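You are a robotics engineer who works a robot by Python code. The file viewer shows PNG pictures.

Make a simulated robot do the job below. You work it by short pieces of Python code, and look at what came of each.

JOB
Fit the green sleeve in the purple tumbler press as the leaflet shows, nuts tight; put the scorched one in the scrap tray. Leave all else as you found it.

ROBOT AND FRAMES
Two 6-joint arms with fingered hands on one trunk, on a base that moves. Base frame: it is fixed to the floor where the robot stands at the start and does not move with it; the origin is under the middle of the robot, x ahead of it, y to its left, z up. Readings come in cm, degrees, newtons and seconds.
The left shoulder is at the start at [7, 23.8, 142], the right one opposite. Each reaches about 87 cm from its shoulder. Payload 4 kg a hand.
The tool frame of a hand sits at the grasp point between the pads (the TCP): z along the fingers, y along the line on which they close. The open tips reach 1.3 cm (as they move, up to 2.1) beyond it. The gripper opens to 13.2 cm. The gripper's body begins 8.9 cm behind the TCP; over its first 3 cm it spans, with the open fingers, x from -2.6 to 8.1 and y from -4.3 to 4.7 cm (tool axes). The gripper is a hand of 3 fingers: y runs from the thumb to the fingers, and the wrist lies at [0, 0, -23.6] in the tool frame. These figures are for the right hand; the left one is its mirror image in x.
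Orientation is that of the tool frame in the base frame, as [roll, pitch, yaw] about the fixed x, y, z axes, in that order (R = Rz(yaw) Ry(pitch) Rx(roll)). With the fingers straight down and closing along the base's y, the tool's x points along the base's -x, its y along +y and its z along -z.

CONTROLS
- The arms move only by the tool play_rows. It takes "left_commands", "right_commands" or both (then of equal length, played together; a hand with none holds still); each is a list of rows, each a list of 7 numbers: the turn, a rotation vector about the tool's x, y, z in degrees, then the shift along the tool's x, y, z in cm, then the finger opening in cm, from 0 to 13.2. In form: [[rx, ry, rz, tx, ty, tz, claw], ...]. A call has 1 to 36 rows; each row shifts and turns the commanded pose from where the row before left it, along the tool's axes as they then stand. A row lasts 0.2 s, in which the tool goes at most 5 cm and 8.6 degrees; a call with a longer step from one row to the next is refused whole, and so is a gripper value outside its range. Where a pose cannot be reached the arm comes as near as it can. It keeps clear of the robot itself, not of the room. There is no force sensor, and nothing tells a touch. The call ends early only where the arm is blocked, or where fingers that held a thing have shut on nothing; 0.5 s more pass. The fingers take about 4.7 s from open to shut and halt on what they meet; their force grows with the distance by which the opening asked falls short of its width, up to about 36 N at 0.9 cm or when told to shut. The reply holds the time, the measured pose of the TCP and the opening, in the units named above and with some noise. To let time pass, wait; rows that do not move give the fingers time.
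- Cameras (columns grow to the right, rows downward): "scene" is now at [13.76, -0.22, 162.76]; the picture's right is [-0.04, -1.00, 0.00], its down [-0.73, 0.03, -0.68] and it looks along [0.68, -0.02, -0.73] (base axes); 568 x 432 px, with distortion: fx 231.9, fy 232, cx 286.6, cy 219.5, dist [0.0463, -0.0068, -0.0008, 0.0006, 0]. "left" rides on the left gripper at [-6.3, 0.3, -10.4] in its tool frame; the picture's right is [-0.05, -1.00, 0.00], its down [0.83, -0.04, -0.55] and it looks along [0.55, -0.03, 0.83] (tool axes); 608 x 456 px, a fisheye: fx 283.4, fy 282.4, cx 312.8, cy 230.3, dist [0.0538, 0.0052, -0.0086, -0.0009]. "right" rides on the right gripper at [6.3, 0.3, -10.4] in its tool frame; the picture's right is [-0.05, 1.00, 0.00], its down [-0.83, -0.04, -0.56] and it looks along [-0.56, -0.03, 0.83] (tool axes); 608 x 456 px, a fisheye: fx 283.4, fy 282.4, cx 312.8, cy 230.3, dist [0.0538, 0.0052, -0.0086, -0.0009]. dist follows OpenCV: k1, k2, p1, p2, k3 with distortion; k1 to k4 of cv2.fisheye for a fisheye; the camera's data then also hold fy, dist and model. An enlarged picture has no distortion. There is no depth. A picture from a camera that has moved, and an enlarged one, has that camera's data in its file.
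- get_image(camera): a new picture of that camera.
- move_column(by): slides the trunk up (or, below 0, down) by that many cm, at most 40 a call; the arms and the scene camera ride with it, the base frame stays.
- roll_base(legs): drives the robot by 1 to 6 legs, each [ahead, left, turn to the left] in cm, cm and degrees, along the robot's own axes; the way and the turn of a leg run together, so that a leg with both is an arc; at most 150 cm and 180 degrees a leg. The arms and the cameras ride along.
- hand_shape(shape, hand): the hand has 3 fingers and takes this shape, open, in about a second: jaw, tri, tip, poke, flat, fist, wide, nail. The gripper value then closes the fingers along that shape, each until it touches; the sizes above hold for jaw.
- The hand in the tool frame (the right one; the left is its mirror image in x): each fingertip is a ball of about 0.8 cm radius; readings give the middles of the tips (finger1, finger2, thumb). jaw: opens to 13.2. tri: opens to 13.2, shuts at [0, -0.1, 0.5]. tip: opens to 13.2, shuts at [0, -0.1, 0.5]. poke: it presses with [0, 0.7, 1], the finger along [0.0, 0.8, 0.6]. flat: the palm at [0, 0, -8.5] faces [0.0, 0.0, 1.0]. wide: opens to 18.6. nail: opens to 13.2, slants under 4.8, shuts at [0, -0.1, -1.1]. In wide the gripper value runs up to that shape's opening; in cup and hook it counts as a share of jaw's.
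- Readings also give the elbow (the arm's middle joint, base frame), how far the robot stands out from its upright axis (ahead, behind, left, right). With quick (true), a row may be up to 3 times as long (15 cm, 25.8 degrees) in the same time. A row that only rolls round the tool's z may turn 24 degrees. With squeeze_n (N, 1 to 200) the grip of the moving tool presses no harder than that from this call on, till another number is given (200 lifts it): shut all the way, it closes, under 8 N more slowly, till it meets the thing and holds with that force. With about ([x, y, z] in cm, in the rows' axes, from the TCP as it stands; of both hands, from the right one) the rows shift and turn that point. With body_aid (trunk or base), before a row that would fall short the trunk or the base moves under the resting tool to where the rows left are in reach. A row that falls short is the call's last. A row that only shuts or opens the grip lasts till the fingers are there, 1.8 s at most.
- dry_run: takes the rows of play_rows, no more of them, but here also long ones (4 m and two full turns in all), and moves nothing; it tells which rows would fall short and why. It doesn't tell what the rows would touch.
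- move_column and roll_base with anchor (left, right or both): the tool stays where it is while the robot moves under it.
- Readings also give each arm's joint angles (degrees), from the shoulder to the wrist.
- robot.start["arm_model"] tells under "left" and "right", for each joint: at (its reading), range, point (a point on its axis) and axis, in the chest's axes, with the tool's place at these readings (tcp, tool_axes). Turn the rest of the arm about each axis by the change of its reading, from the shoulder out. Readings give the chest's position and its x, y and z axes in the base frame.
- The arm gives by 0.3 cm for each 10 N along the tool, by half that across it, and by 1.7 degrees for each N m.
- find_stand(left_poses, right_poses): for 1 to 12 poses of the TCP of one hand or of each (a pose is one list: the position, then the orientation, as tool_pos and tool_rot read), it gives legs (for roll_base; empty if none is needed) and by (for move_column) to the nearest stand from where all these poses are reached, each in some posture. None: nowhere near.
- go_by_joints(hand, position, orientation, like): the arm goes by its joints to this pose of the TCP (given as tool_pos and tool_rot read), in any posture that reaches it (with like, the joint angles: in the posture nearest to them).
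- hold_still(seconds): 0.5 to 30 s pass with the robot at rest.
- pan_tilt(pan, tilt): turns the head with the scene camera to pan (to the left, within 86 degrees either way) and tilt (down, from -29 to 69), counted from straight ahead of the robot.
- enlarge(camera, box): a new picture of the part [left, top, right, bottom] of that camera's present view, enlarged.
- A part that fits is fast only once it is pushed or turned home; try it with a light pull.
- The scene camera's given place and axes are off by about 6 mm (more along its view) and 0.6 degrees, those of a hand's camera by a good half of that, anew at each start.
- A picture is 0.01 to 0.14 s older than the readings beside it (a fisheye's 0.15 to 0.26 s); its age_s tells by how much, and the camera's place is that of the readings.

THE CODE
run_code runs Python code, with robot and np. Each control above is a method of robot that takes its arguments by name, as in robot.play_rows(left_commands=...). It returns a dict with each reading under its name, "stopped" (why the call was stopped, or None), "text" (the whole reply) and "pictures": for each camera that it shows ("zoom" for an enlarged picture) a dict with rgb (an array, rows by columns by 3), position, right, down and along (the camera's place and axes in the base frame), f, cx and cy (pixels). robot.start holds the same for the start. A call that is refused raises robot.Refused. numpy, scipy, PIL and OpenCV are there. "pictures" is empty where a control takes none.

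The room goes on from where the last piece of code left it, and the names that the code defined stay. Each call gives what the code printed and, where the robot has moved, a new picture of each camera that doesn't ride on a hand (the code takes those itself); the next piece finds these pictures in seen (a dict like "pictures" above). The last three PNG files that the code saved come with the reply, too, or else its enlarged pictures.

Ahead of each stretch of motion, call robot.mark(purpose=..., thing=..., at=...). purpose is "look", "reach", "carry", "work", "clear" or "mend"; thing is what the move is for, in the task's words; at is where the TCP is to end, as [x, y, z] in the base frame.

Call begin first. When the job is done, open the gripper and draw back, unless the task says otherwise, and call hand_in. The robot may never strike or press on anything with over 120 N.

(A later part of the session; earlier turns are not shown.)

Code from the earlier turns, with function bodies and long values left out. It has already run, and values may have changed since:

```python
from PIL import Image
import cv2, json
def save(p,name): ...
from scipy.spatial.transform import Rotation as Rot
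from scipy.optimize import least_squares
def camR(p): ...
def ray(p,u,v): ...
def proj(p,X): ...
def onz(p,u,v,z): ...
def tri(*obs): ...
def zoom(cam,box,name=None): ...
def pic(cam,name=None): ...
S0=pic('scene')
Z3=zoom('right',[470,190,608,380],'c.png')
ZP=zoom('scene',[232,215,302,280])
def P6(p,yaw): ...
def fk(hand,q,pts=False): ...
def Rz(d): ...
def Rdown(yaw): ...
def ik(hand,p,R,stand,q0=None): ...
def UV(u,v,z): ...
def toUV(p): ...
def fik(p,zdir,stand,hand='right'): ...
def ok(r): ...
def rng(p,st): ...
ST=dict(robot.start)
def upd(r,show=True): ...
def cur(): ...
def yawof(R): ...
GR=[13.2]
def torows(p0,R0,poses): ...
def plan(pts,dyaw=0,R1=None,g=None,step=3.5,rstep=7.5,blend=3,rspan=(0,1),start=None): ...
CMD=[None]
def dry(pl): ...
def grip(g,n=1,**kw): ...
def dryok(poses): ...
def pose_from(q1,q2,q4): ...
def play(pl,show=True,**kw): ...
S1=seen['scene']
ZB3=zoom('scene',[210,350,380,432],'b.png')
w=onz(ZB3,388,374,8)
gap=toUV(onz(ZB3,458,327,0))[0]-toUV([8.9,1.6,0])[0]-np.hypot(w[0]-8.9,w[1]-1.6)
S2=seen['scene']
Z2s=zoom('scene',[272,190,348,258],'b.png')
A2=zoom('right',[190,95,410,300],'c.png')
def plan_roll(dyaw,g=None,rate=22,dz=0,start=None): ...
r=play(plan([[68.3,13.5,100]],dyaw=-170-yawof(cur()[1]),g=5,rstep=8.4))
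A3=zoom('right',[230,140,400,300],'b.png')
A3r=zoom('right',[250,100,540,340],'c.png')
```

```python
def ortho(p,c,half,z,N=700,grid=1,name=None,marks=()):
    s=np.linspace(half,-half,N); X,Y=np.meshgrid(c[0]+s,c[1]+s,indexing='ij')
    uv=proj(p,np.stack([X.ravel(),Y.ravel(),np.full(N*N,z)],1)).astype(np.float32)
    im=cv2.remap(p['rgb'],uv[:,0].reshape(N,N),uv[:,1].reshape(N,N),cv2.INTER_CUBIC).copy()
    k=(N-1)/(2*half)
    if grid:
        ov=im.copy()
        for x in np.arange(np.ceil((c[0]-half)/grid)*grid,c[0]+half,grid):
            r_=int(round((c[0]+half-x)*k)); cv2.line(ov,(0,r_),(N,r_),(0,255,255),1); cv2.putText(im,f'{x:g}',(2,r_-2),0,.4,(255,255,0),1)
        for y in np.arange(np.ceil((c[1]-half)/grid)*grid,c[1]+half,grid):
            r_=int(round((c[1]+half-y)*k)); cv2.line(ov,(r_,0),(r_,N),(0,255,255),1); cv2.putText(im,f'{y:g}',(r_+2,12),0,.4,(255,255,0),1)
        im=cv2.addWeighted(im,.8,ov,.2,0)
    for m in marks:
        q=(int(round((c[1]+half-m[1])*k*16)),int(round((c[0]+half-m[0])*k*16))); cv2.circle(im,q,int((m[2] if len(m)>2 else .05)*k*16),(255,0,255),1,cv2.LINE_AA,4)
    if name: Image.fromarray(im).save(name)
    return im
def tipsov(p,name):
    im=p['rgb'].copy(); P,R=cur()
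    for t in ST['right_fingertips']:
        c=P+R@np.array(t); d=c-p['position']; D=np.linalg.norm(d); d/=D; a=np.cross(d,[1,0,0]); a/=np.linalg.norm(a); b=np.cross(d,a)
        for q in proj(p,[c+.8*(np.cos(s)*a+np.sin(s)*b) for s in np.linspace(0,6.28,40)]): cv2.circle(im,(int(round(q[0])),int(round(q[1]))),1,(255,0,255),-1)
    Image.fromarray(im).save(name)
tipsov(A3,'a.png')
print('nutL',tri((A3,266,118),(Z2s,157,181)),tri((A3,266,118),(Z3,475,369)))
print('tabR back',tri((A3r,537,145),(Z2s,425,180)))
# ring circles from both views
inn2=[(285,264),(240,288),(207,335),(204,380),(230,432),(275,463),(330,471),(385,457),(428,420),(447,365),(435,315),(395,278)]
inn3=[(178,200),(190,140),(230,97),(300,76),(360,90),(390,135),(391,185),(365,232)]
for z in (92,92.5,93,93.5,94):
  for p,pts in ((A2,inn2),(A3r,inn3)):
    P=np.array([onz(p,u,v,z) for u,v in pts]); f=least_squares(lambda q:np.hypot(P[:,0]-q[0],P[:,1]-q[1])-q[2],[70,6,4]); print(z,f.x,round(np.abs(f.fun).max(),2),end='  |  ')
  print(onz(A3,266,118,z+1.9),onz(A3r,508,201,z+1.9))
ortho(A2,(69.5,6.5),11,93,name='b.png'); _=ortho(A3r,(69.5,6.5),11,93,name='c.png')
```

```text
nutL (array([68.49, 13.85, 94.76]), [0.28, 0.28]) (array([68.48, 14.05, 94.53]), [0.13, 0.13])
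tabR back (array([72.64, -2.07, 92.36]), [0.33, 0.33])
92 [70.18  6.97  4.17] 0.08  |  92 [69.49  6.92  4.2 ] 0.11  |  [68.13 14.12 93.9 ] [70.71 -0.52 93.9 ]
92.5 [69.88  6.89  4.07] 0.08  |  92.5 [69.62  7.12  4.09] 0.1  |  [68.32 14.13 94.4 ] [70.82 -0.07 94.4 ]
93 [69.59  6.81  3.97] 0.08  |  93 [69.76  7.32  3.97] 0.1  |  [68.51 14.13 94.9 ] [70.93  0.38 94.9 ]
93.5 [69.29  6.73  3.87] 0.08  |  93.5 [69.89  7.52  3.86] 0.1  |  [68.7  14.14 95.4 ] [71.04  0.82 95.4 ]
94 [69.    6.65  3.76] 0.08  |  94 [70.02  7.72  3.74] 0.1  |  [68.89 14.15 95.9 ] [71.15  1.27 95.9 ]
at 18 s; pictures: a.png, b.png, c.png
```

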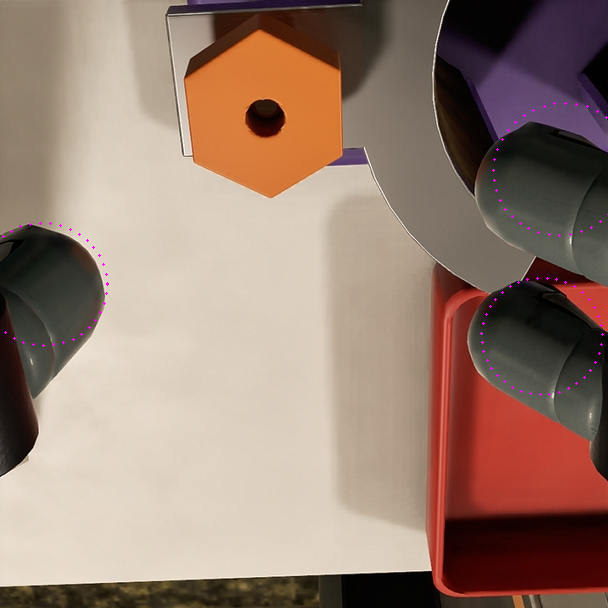

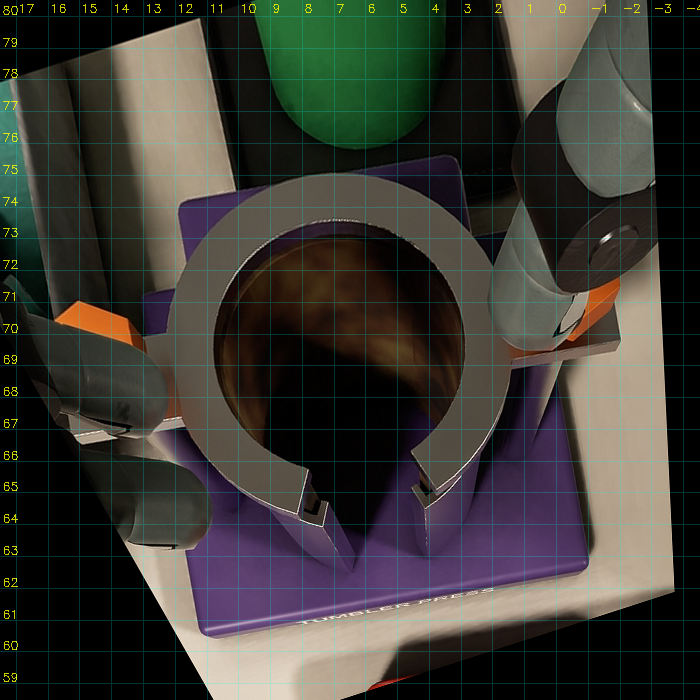

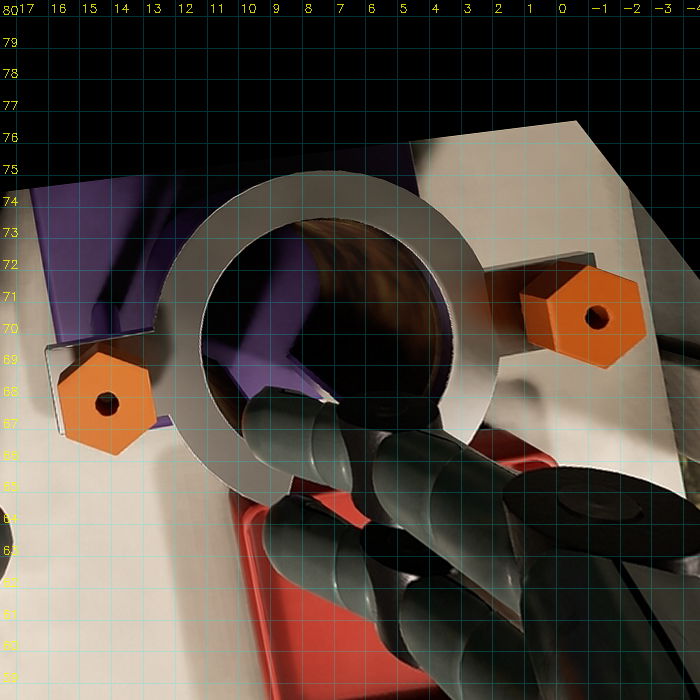

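```python
LOG={}
def snap(key,cam='right'):
    LOG[key]=dict(pic=pic(cam),pose=cur(),cmd=CMD[0],tips=ST['right_fingertips']); return LOG[key]['pic']
snap('preL'); A3b=zoom('right',[260,0,490,140])
robot.mark(purpose='reach',thing='left nut of the tumbler press',at=[68.45,13.93,94.8])
r=play(plan([[68.45,13.93,94.8]],R1=Rdown(-170),g=5,step=2))
snap('atL')
A4=zoom('right',[230,150,400,310],'a.png')
A4r=zoom('right',[330,80,600,320],'b.png')
Z4s=zoom('scene',[272,195,322,240],'c.png')
```

```text
t 18.7 stop None pos [68.18, 13.95, 94.8] rot [-179.9, 0.2, 10.1] open 4.85 q [14.2, 17.2, 0.0, 80.7, 16.9, -95.3, 124.8]
at 19 s; pictures: scene, a.png, b.png, c.png
```

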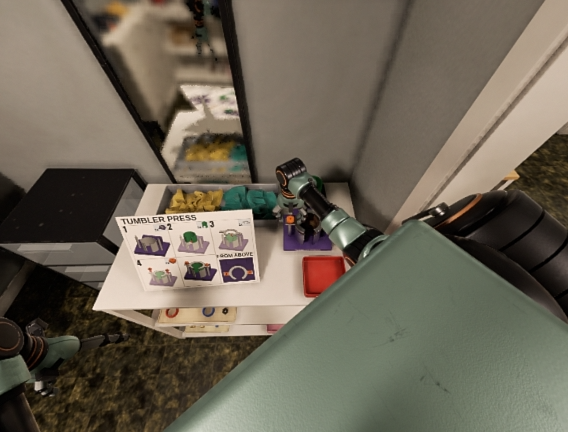

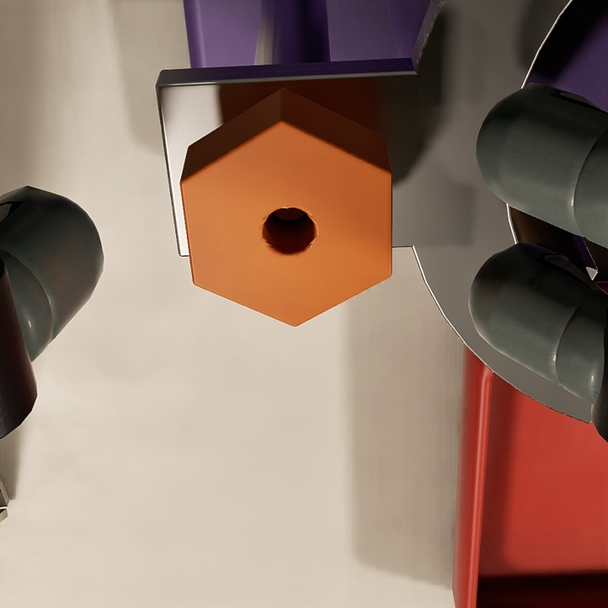

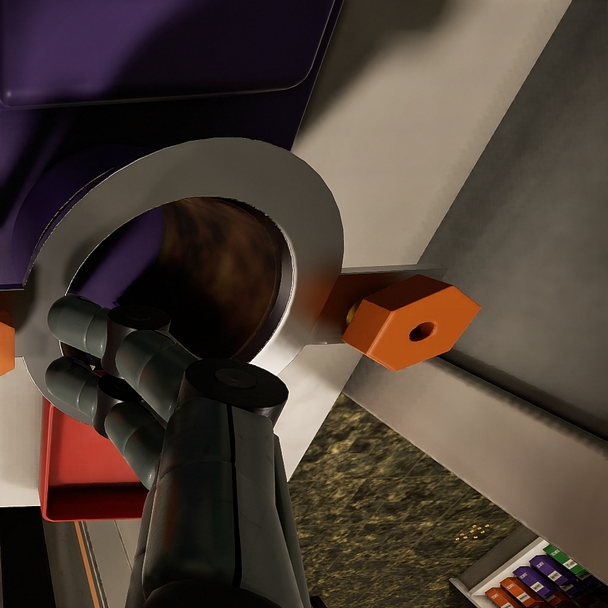

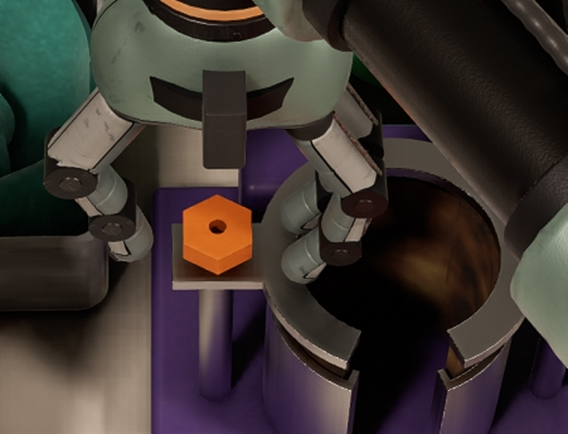

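```python
r=robot.get_image(camera='right'); print(r['text'], list(r.keys()))
for i in range(4):
    p=pic('right'); print(p['position'],np.round(p['along'],4).tolist())
P,R=cur(); print('cam in tool',R.T@(p['position']-P), np.round(R.T@camR(p),4).tolist())
h3=[(261,28),(339,56),(343,156),(271,198),(192,163),(184,73)]
h4=[(283,120),(391,174),(392,276),(297,327),(193,283),(181,182)]
for z in (94.2,94.5,94.8):
  for p,h,c in ((A3,h3,(266,118)),(A4,h4,(289,231))):
    Q=np.array([onz(p,u,v,z) for u,v in h]); print(z,Q[[1,2,4,5]].mean(0),onz(p,*c,z),'AF',np.linalg.norm(Q[1]+Q[2]-Q[4]-Q[5])/2)
print(tri((A3,266,118),(A4,289,231)),tri((A3r,508,201),(A4r,422,332)))
print('tab corner',tri((A3,166,14),(A4,157,86)),tri((A3,366,148),(A4,412,246)))
print('nut lower edge',[toUV(onz(A4,281,89,z)) for z in (93.3,93.5,93.7)],toUV(onz(A4,283,120,94.65)))
```

```text
taken ['stopped', 'text', 'taken', 'pictures']
[ 74.6   14.75 105.2 ] [-0.553, -0.0685, -0.8304]
[ 74.6   14.75 105.2 ] [-0.553, -0.0685, -0.8304]
[ 74.6   14.75 105.2 ] [-0.553, -0.0685, -0.8304]
[ 74.6   14.75 105.2 ] [-0.553, -0.0685, -0.8304]
cam in tool [  6.42   0.32 -10.42] [[-0.0518, -0.8312, -0.5535], [0.9986, -0.0436, -0.0281], [-0.0007, -0.5542, 0.8324]]
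94.2 [68.33 14.16 94.2 ] [68.25 14.12 94.2 ] AF 2.70534731496441
94.2 [68.42 14.07 94.2 ] [68.42 14.07 94.2 ] AF 2.6690255108515974
94.5 [68.44 14.17 94.5 ] [68.36 14.13 94.5 ] AF 2.6554638365077823
94.5 [68.59 14.09 94.5 ] [68.59 14.09 94.5 ] AF 2.59623390601019
94.8 [68.55 14.17 94.8 ] [68.47 14.13 94.8 ] AF 2.605580358051157
94.8 [68.76 14.11 94.8 ] [68.75 14.11 94.8 ] AF 2.5234423011687857
(array([67.97, 14.07, 93.43]), [0.05, 0.05]) (array([70.82, -0.35, 94.11]), [0.07, 0.07])
tab corner (array([69.  , 16.22, 91.25]), [0.04, 0.04]) (array([66.87, 11.91, 91.53]), [0.04, 0.04])
nut lower edge [array([71.42,  2.  , 93.3 ]), array([71.49,  1.99, 93.5 ]), array([71.57,  1.99, 93.7 ])] [71.56  1.95 94.65]
at 19 s; pictures: none, as the robot has not moved
```

```python
Zt=zoom('scene',[274,208,308,230]); tipsov(Zt,'a.png')
At=zoom('right',[190,130,440,300]); tipsov(At,'b.png')
print(ST['right_fingertips'])
print(tri((Z4s,217,227),(A4,289,231)))
save(Zt,'c.png')
```

```text
[[1.22, 3.18, 0.58], [-1.23, 3.17, 0.59], [0.0, -3.42, 0.47]]
(array([68.59, 13.85, 94.45]), [0.24, 0.24])
at 19 s; pictures: a.png, b.png, c.png
```

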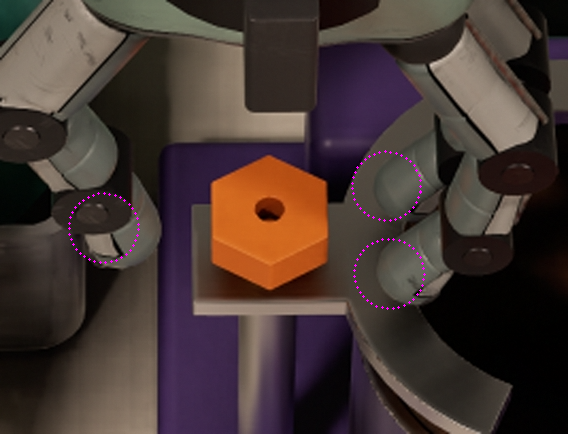

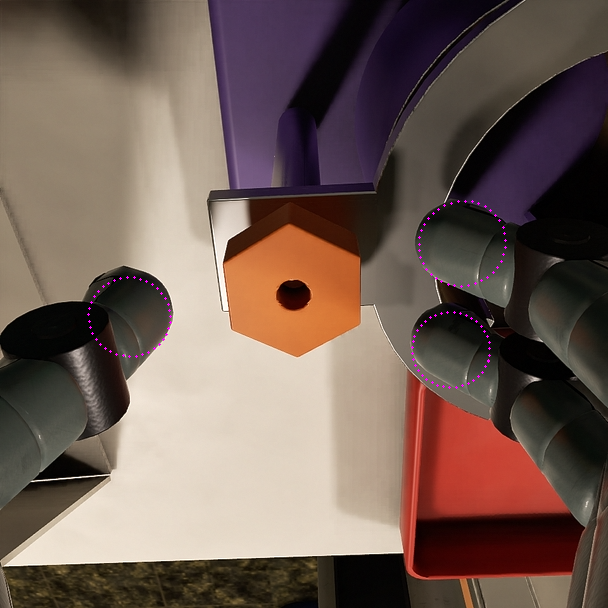

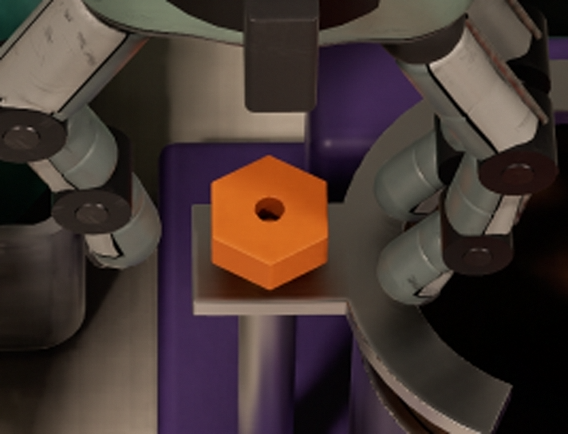

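```python
X,e=tri((Zt,269.5-21,209+2),(At,293.5,295)); P,R=cur(); print(X,e,R.T@(X-P))
print('AF scene',np.linalg.norm(onz(Zt,211,210,X[2])-onz(Zt,328,210,X[2])))
print('nut spacing scene',np.linalg.norm(onz(ZP,133,157,X[2])-onz(ZP,385,116,X[2])))
for z in (94,94.3,94.6): print(z,np.linalg.norm(onz(A4,289,231,z)-onz(A4r,422,332,z)),np.linalg.norm(onz(A3,266,118,z)-onz(A3r,508,201,z)))
```

```text
[68.54 14.08 94.42] [0.01, 0.01] [ 0.38 -0.06  0.38]
AF scene 2.7170715265184535
nut spacing scene 14.377134391170298
94 14.793749327184 14.774071824374632
94.3 14.39748818449158 14.504963047974366
94.6 14.001227041799154 14.235854271574102
at 19 s; pictures: none, as the robot has not moved
```

```python
def roll(deg,rate=20,g=None,show=True,**kw):
    """pure roll; deg>0 = counter-clockwise from above"""
    n=int(np.ceil(abs(deg)/rate)); w=np.r_[.5,np.ones(n-1),.5]; w=w/w.sum(); g=GR[0] if g is None else g; GR[0]=g
    r=upd(robot.play_rows(right_commands=[[0,0,float(-deg*k),0,0,0,g] for k in w],**kw),show)
    if r['stopped'] or 'out of reach' in r['text']: print(r['text'])
    return r
r=play(plan([[68.46,14.03,94.45]],R1=Rdown(-170),g=3.4))
robot.mark(purpose='work',thing='left nut of the tumbler press',at=[68.46,14.03,94.45])
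r=grip(0,2,squeeze_n=28); print(ST['right_fingertips'])
G1=zoom('right',[230,150,400,310],'a.png'); snap('g1')
r=roll(60,rate=12)
G2=zoom('right',[230,150,400,310],'b.png'); snap('g2')
_=zoom('scene',[272,195,342,258],'c.png')
```

```text
t 19.4 stop None pos [68.66, 14.03, 94.53] rot [180.0, -0.3, 9.7] open 3.71 q [14.5, 17.0, 0.0, 79.8, 16.4, -94.3, 125.1]
t 21.3 stop None pos [68.55, 14.07, 94.35] rot [179.9, -0.3, 9.7] open 2.34 q [14.5, 16.9, 0.0, 79.7, 16.2, -94.4, 125.1]
[[1.26, 1.65, 0.44], [-1.19, 1.77, 0.51], [0.06, -1.95, 0.32]]
t 22.9 stop None pos [68.57, 14.11, 94.35] rot [179.7, 0.3, 69.6] open 2.34 q [14.9, 16.6, 0.0, 79.2, 15.7, -94.6, 64.9]
at 23 s; pictures: scene, a.png, b.png, c.png
```

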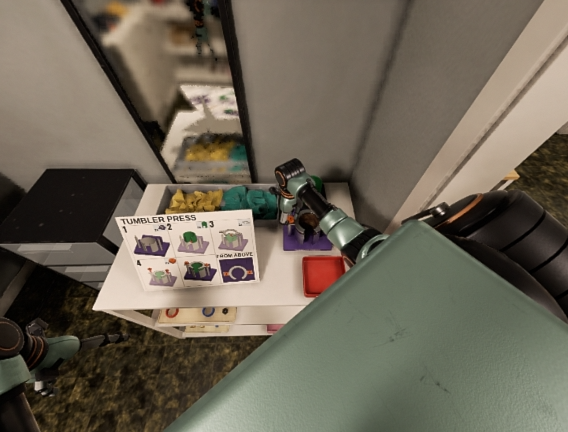

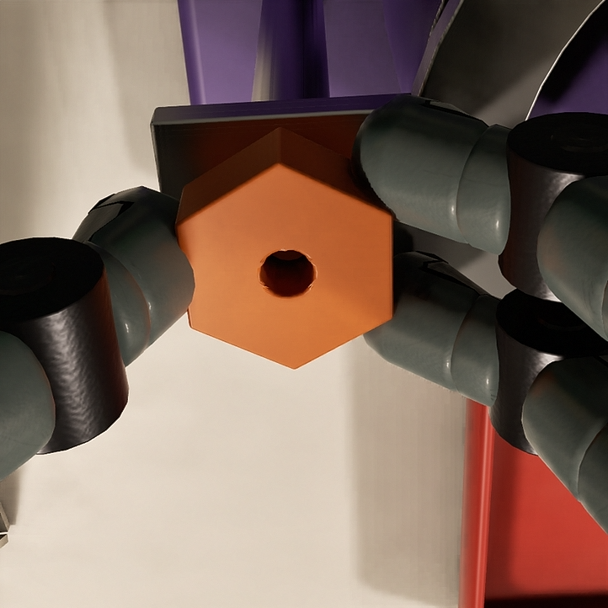

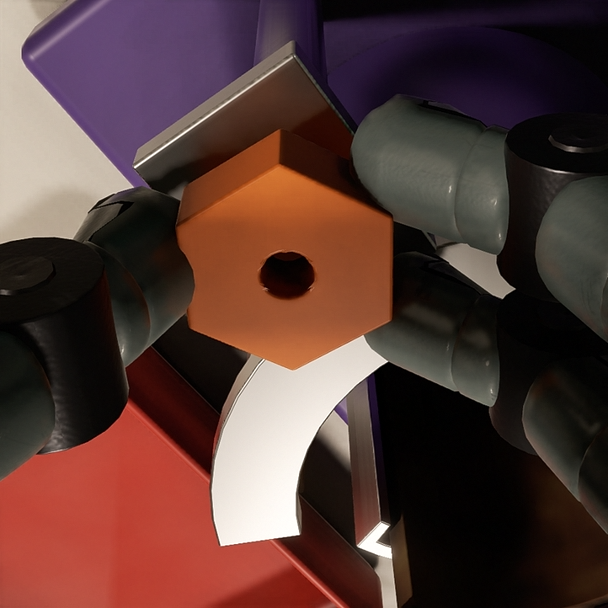

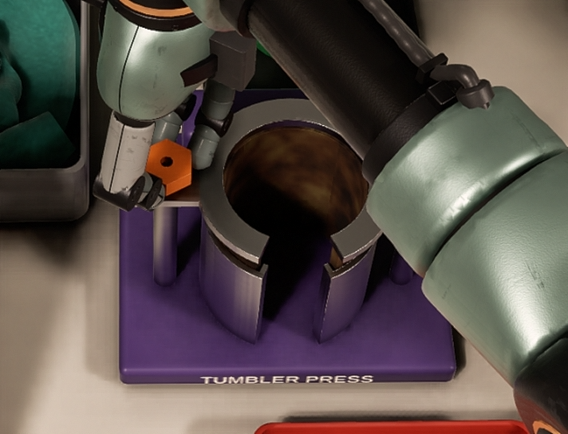

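```python
for k,v in LOG.items():
    P,R=v['pose']; p=v['pic']; print(k,P,R.T@(p['position']-P),np.degrees(Rot.from_matrix(R.T@camR(p)).as_rotvec()), 'tilt',np.degrees(R[:2,2]))
r=roll(120,rate=20); snap('g3'); G3=zoom('right',[230,150,400,310],'a.png')
r=roll(112,rate=20); snap('g4'); G4=zoom('right',[230,150,400,310],'b.png')
_=zoom('scene',[274,200,322,240],'c.png')
for k in ('g3','g4'):
    v=LOG[k]; P,R=v['pose']; p=v['pic']; print(k,P,R.T@(p['position']-P),np.degrees(Rot.from_matrix(R.T@camR(p)).as_rotvec()), 'tilt',np.degrees(R[:2,2]))
```

```text
preL [ 68.29  13.46 100.09] [  6.15   0.2  -10.39] [-25.86 -27.3   90.02] tilt [-0.12  0.08]
atL [68.18 13.95 94.8 ] [  6.42   0.32 -10.42] [-25.89 -27.2   90.04] tilt [-0.21  0.06]
g1 [68.55 14.07 94.35] [  6.28   0.35 -10.37] [-25.91 -27.26  90.16] tilt [ 0.31 -0.05]
g2 [68.57 14.11 94.35] [  6.29   0.33 -10.51] [-25.87 -27.27  89.89] tilt [ 0.18 -0.39]
t 24.6 stop None pos [68.56, 14.1, 94.51] rot [180.0, 0.2, -170.2] open 2.33 q [14.6, 16.9, 0.0, 79.6, 16.2, -94.3, -55.2]
t 26.3 stop None pos [68.55, 14.05, 94.54] rot [179.8, -0.2, -58.2] open 2.33 q [15.0, 16.8, 0.0, 79.2, 16.0, -94.7, -167.3]
g3 [68.56 14.1  94.51] [  6.48   0.27 -10.2 ] [-26.   -27.27  90.08] tilt [0.2  0.03]
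g4 [68.55 14.05 94.54] [  6.31   0.42 -10.37] [-25.87 -27.18  89.91] tilt [-0.06 -0.28]
at 26 s; pictures: scene, a.png, b.png, c.png
```

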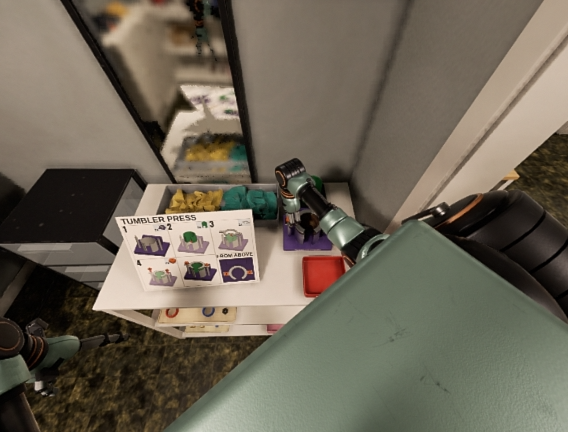

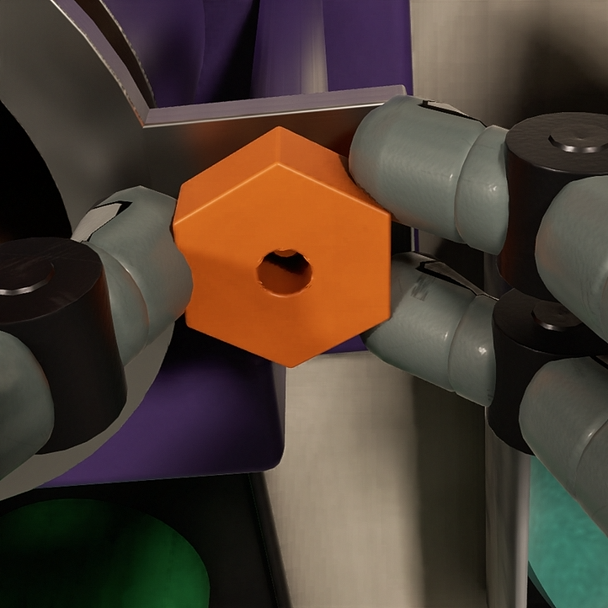

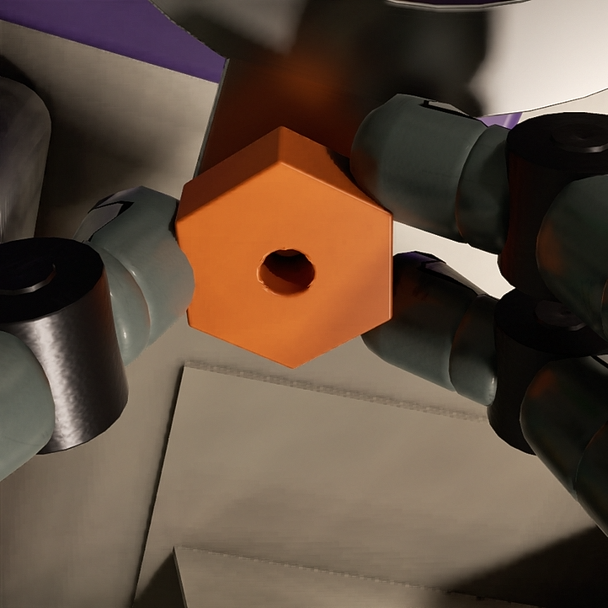

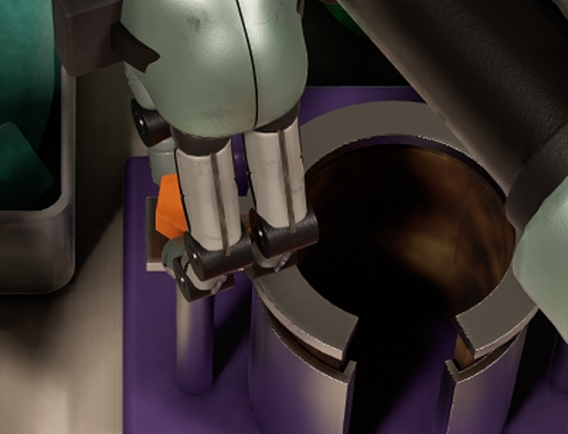

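```python
MT=np.array([6.3,.3,-10.4]); MR=Rot.from_matrix([v['pose'][1].T@camR(v['pic']) for v in LOG.values()]).mean().as_matrix()
def tcp_of(p):
    R=Rot.from_matrix(camR(p)@MR.T).as_matrix(); return np.array(p['position'])-R@MT,R
def show(p,n=''):
    P,R=tcp_of(p); print(n,'tcp',P,'yaw',round(yawof(R),2),'tilt',np.degrees(R[:2,2]))
for k,v in LOG.items(): show(v['pic'],k)
def nudge(d,dyaw=0,n=1,g=None,tilt=None,**kw):
    """relative shift of the commanded pose, base axes"""
    P,R=tcp_of(pic('right')); g=GR[0] if g is None else g; GR[0]=g
    rv=np.array([0,0,dyaw],float)+(0 if tilt is None else np.array(tilt,float))
    poses=[(P+np.array(d,float)*k/n,Rot.from_rotvec(rv*k/n,degrees=True).as_matrix()@R,g) for k in range(1,n+1)]
    r=upd(robot.play_rows(right_commands=torows(P,R,poses),**kw),False)
    if r['stopped'] or 'out of reach' in r['text']: print(r['text'])
    show(pic('right'),f"open {ST['right_opening']} q7 {ST['right_joint angles'][6]}"); return r
r=nudge([0,0,.45])
G5=zoom('right',[230,150,400,310],'a.png')
```

```text
preL tcp [ 68.12  13.55 100.08] yaw -169.92 tilt [-0.13  0.13]
atL tcp [68.31 13.95 94.82] yaw -169.91 tilt [-0.17  0.04]
g1 tcp [68.54 14.02 94.32] yaw -170.44 tilt [ 0.32 -0.08]
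g2 tcp [68.59 14.09 94.46] yaw -110.29 tilt [ 0.11 -0.36]
g3 tcp [68.4  14.05 94.32] yaw 9.75 tilt [0.26 0.11]
g4 tcp [68.45 13.97 94.5 ] yaw 121.91 tilt [-0.03 -0.31]
open 2.34 q7 -167.2 tcp [68.55 13.87 94.58] yaw 121.81 tilt [-0.18 -0.27]
at 27 s; pictures: scene, a.png
```

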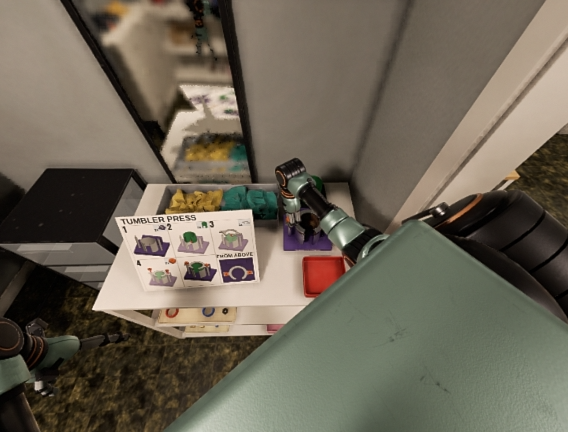

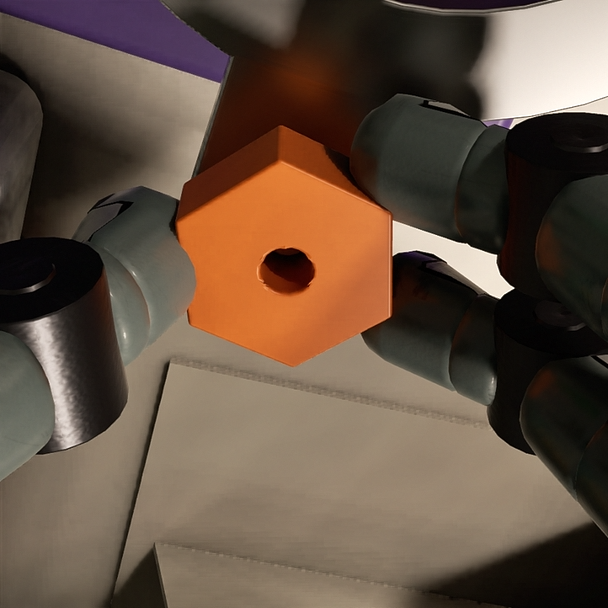

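```python
r=nudge([0,0,-.3])
r=grip(4.2)
r=roll(-300,rate=23.5)
G6=zoom('right',[230,150,400,310],'a.png'); show(snap('g6'))
r=nudge([0,0,.05],g=0,squeeze_n=20)
G7=zoom('right',[230,150,400,310],'b.png'); show(snap('g7'))
Zt2=zoom('scene',[274,208,308,230],'c.png')
```

```text
open 2.34 q7 -167.2 tcp [68.51 14.   94.64] yaw 121.78 tilt [ 0.1  -0.23]
t 29.5 stop None pos [68.58, 14.04, 94.66] rot [-179.8, -0.3, -58.4] open 4.12 q [14.8, 16.9, 0.0, 79.6, 16.0, -94.7, -167.0]
t 32.7 stop None pos [68.64, 14.0, 94.44] rot [179.7, -0.1, 1.4] open 4.12 q [14.8, 16.9, 0.0, 79.6, 16.1, -94.7, 133.1]
 tcp [68.59 14.02 94.52] yaw -178.51 tilt [ 0.07 -0.23]
open 2.07 q7 132.7 tcp [68.56 13.98 94.56] yaw -178.12 tilt [ 0.1  -0.37]
 tcp [68.56 13.98 94.56] yaw -178.12 tilt [ 0.1  -0.37]
at 34 s; pictures: scene, a.png, b.png, c.png
```

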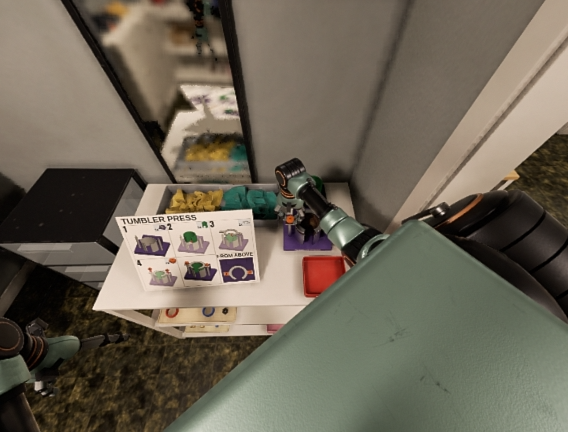

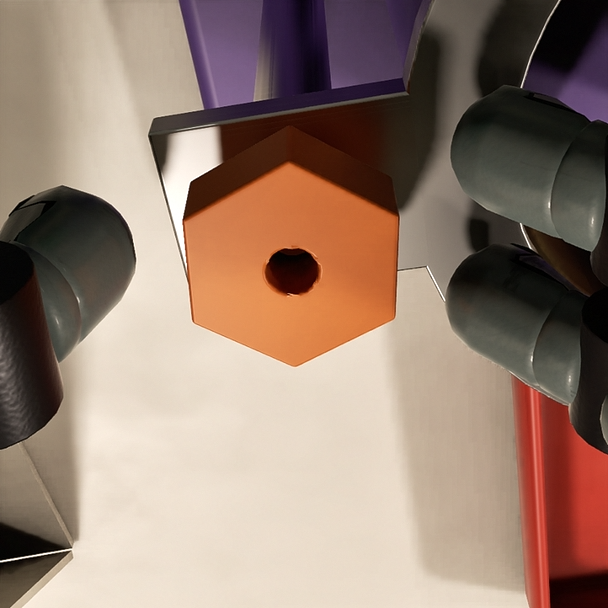

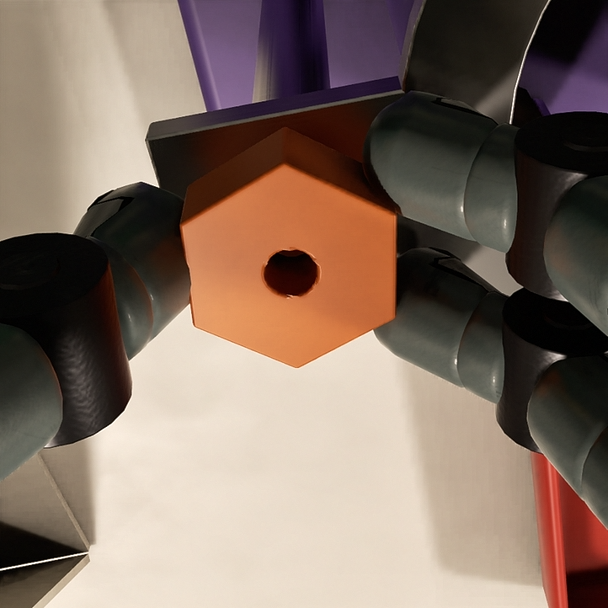

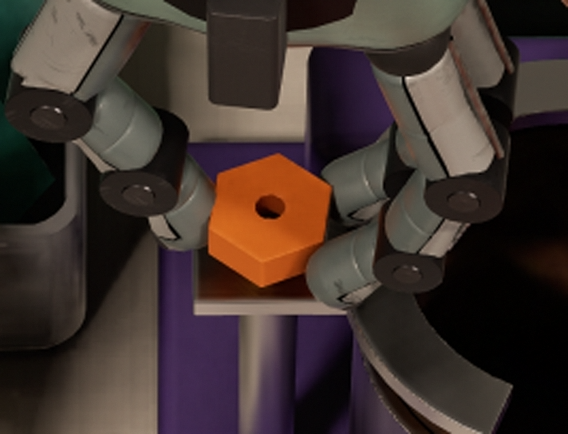

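```python
print(ST['right_fingertips'])
r=roll(300,rate=22)
G8=zoom('right',[230,150,400,310],'a.png'); show(snap('g8'))
r=nudge([0,0,.35])
G9=zoom('right',[230,150,400,310],'b.png')
```

```text
[[1.23, 1.84, 0.49], [-1.22, 1.79, 0.49], [-0.03, -1.88, 0.35]]
t 37.8 stop None pos [68.67, 13.98, 94.48] rot [-179.8, -0.4, -58.2] open 2.07 q [14.7, 16.9, 0.0, 79.8, 15.9, -94.7, -167.1]
 tcp [68.43 13.99 94.56] yaw 121.81 tilt [ 0.4  -0.27]
open 2.05 q7 -166.9 tcp [68.59 14.02 94.76] yaw 121.75 tilt [ 0.36 -0.18]
at 38 s; pictures: scene, a.png, b.png
```

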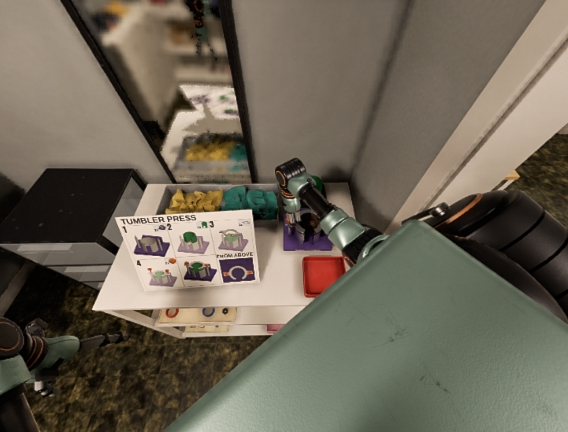

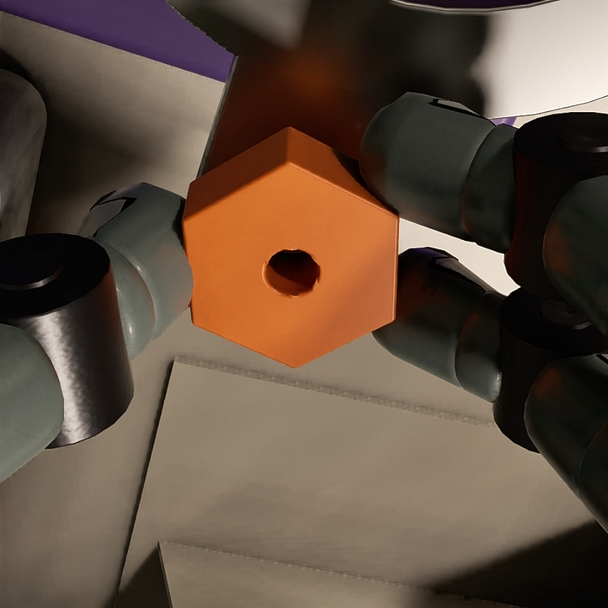

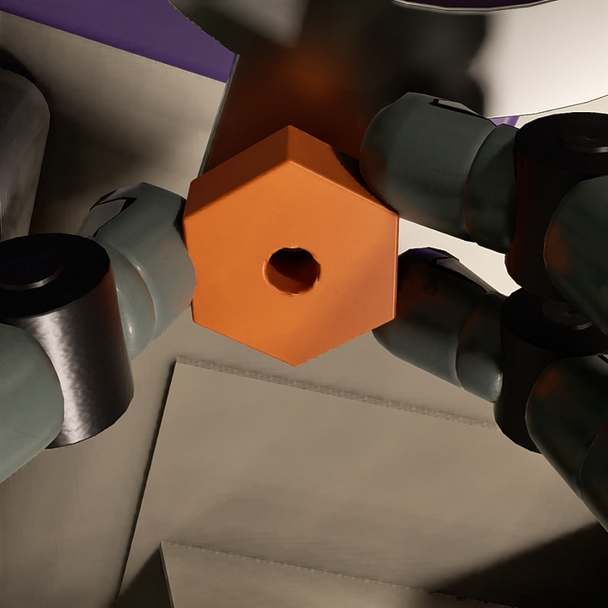

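```python
def roll_rows(deg,g,dz=0,rate=22):
    n=int(np.ceil(abs(deg)/rate)); w=np.r_[.5,np.ones(n-1),.5]; w=w/w.sum()
    return [[0,0,float(-deg*k),0,0,float(-dz*k),g] for k in w]
def rows_play(rows,show=True,**kw):
    r=upd(robot.play_rows(right_commands=rows,**kw),show); GR[0]=rows[-1][6]
    if r['stopped'] or 'out of reach' in r['text']: print(r['text'])
    return r
def gr(g): return [[0,0,0,0,0,0,g]]
r=rows_play(gr(4.2)+roll_rows(-300,4.2,dz=-.3,rate=23.5))
G6=zoom('right',[230,150,400,310],'a.png'); Zt3=zoom('scene',[274,208,308,230],'c.png')
r=rows_play(gr(0)+roll_rows(300,0,dz=.42),squeeze_n=20)
G10=zoom('right',[230,150,400,310],'b.png'); show(snap('g10'))
```

```text
t 42.6 stop None pos [68.53, 13.96, 94.77] rot [179.7, -0.2, 1.4] open 4.27 q [14.8, 16.9, 0.0, 79.9, 16.1, -95.0, 133.2]
t 47.4 stop None pos [68.62, 14.05, 94.87] rot [-179.8, -0.4, -58.4] open 2.09 q [14.6, 17.0, 0.0, 80.4, 16.1, -95.3, -166.8]
 tcp [68.61 13.9  94.88] yaw 121.63 tilt [ 0.33 -0.28]
at 47 s; pictures: scene, a.png, c.png, b.png
```

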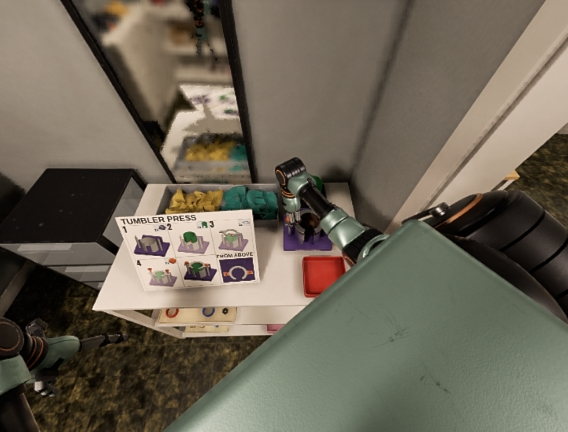

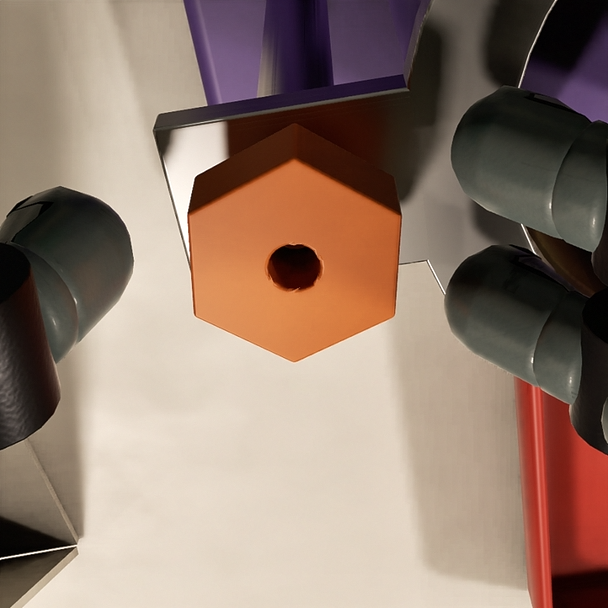

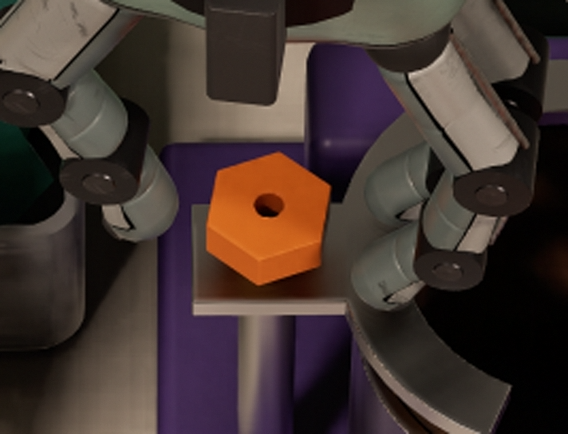

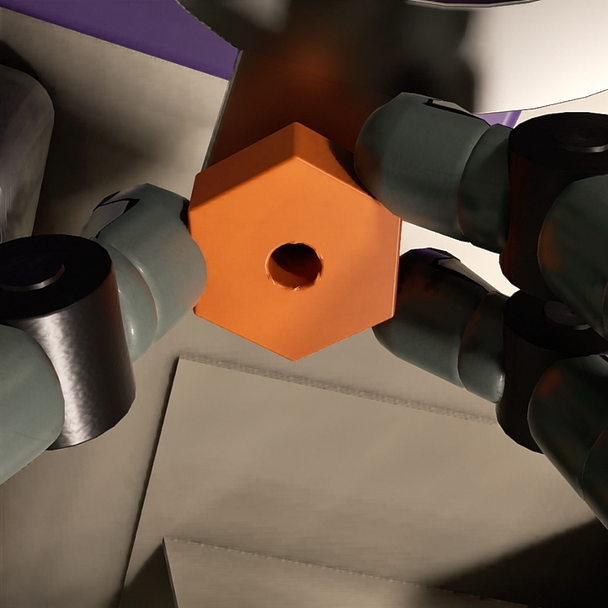

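```python
def omask(im):
    h=cv2.cvtColor(im,cv2.COLOR_RGB2HSV).astype(int); return (h[...,0]>4)&(h[...,0]<18)&(h[...,1]>170)&(h[...,2]>120)
def nutleft(p):
    m=omask(p['rgb']); ys,xs=np.nonzero(m); x0=np.percentile(xs,1); k=xs<x0+18
    return round(x0,1),round(ys[k].mean(),1),round(np.percentile(ys[k],1),1),round(np.percentile(ys[k],99),1)
E0=zoom('scene',[274,208,308,230],'a.png'); print(nutleft(E0))
r=rows_play(gr(4.0)+roll_rows(-300,4.0,dz=-.43,rate=23.5)+gr(0)+roll_rows(300,0,dz=.45,rate=23.5),squeeze_n=20)
E1=zoom('scene',[274,208,308,230],'b.png'); print(nutleft(E1))
G11=zoom('right',[230,150,400,310],'c.png'); show(snap('g11'))
```

```text
(np.float64(207.0), np.float64(218.0), np.float64(170.0), np.float64(257.0))
t 55.9 stop None pos [68.7, 14.05, 94.87] rot [179.9, -0.3, -58.1] open 2.06 q [14.7, 17.1, 0.0, 80.2, 16.1, -95.3, -167.0]
(np.float64(206.0), np.float64(217.8), np.float64(169.2), np.float64(255.0))
 tcp [68.67 13.87 94.89] yaw 121.92 tilt [ 0.22 -0.41]
at 56 s; pictures: scene, a.png, b.png, c.png
```

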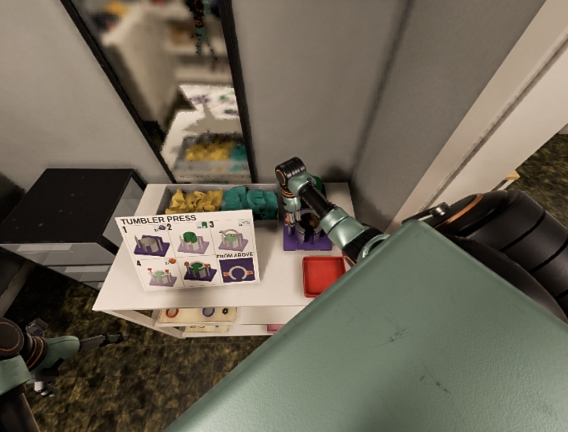

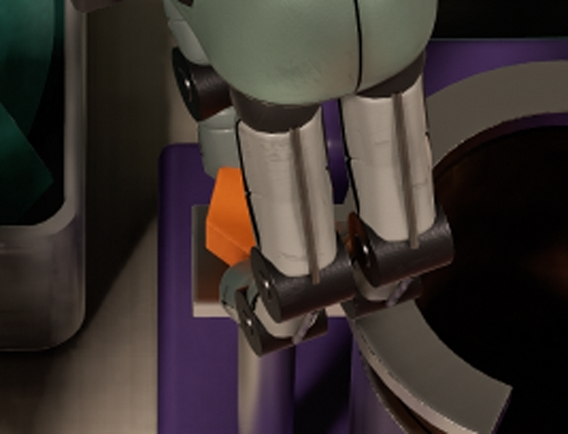

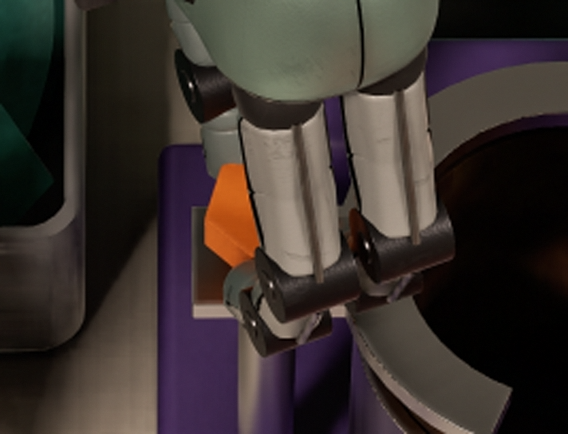

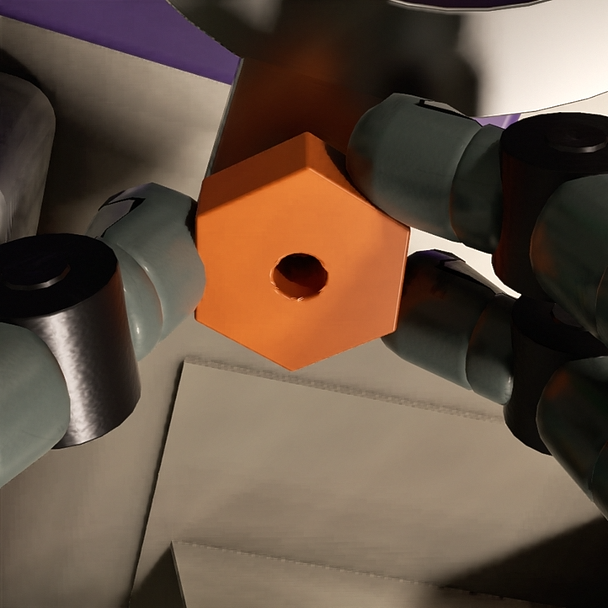

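```python
from scipy import ndimage as ndi
def nutblob(p,near=None):
    m=omask(p['rgb']); lab,n=ndi.label(m); k=1+np.argmax(ndi.sum(m,lab,range(1,n+1))); m=ndi.binary_fill_holes(lab==k)
    ys,xs=np.nonzero(m); return np.array([xs.mean(),ys.mean(),len(xs)])
def edge_y(p,x0,x1,y0,y1):
    g=ndi.gaussian_filter1d(p['rgb'][y0:y1,x0:x1,1].astype(float).mean(1),1); d=np.abs(np.diff(g)); i=np.argmax(d); s=slice(max(i-3,0),i+4)
    return y0+.5+(d[s]*np.arange(len(d))[s]).sum()/d[s].sum()
r=rows_play(gr(4.0)+roll_rows(-305,4.0,dz=-.37,rate=23.5))
Zt4=zoom('scene',[274,208,308,230],'a.png'); G12=zoom('right',[230,150,400,310],'b.png')
for p in (Zt,Zt3,Zt4): b=nutblob(p); e=edge_y(p,200,230,307,325); print(b,e,(e-b[1])/24.3)
_=zoom('right',[290,205,335,245],'c.png')
```

```text
t 60.3 stop None pos [68.66, 14.2, 94.81] rot [179.8, -0.4, -3.3] open 4.07 q [14.7, 16.9, 0.0, 80.0, 16.0, -95.0, 138.0]
[  268.73   222.21 12460.  ] 314.80896849262353 3.810688846012885
[  266.84   218.01 12391.  ] 314.7539123012558 3.9813070462494213
[  267.18   213.47 12352.  ] 314.80383938360535 4.170104986467906
at 60 s; pictures: scene, a.png, b.png, c.png
```

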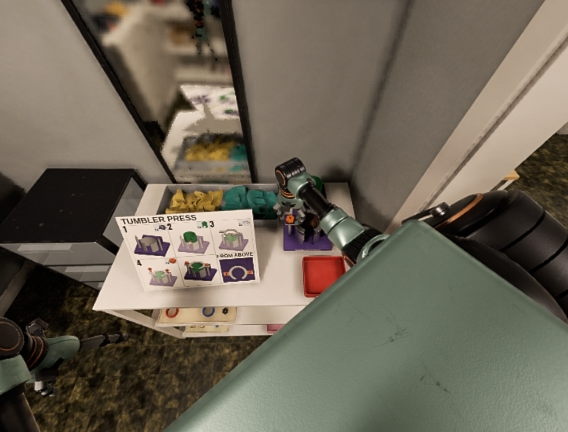

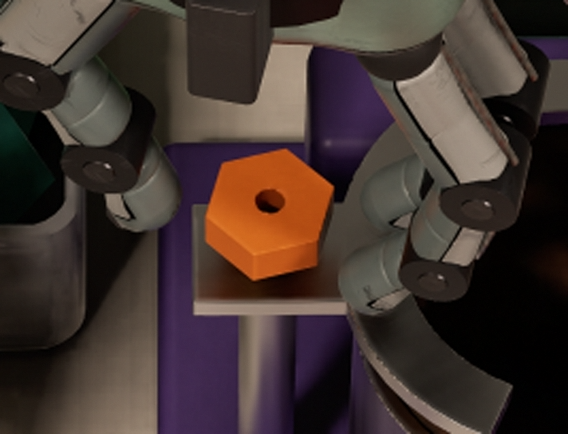

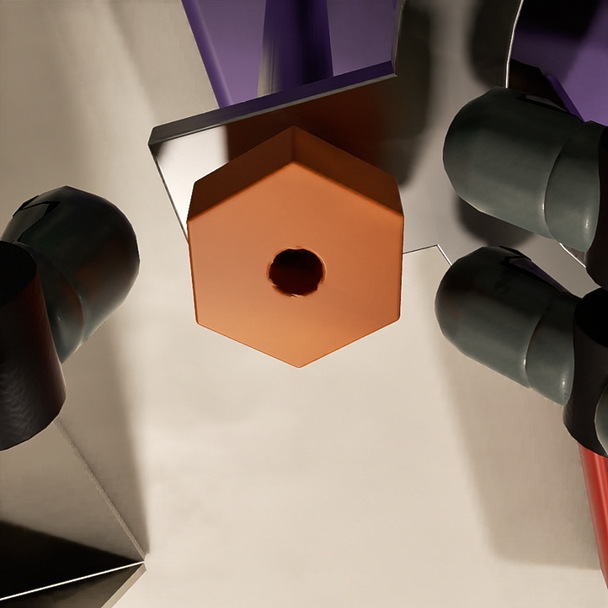

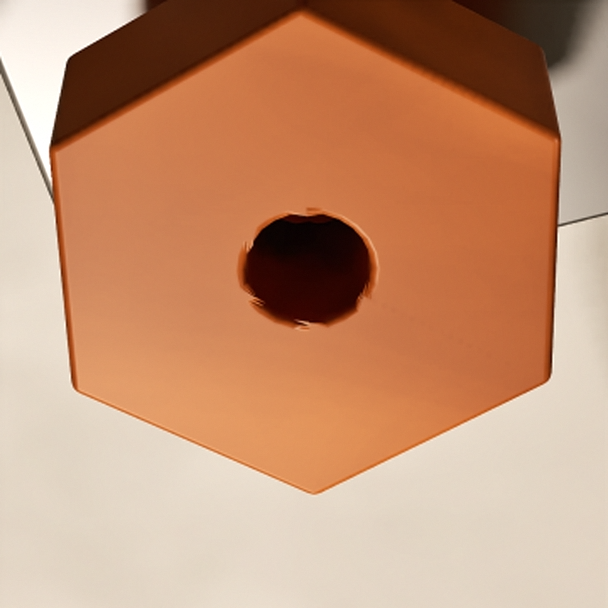

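```python
def endcheck(name='a.png'):
    E=zoom('scene',[274,208,308,230],name); a=nutleft(E); e=edge_y(E,197,215,307,325); print('nut',[float(x) for x in a],'tab',round(e,1),'gap px',round(e-a[1],1)); return e-a[1]
print([round(edge_y(E,197,215,307,325)-nutleft(E)[1],1) for E in (E0,E1)])
r=rows_play([[0,0,0,-.05,.06,0,0]]+roll_rows(303,0,dz=.45,rate=23.5),squeeze_n=24)
endcheck(); G13=zoom('right',[230,150,400,310],'b.png'); show(pic('right'))
```

```text
[np.float64(98.5), np.float64(99.8)]
t 64.8 stop None pos [68.49, 14.03, 95.16] rot [-179.8, -0.5, -60.0] open 2.19 q [14.6, 17.0, 0.0, 80.9, 16.0, -95.7, -165.1]
nut [204.0, 208.5, 160.0, 246.0] tab 315.7 gap px 107.2
 tcp [68.51 13.93 95.09] yaw 120.05 tilt [ 0.38 -0.32]
at 65 s; pictures: scene, a.png, b.png
```

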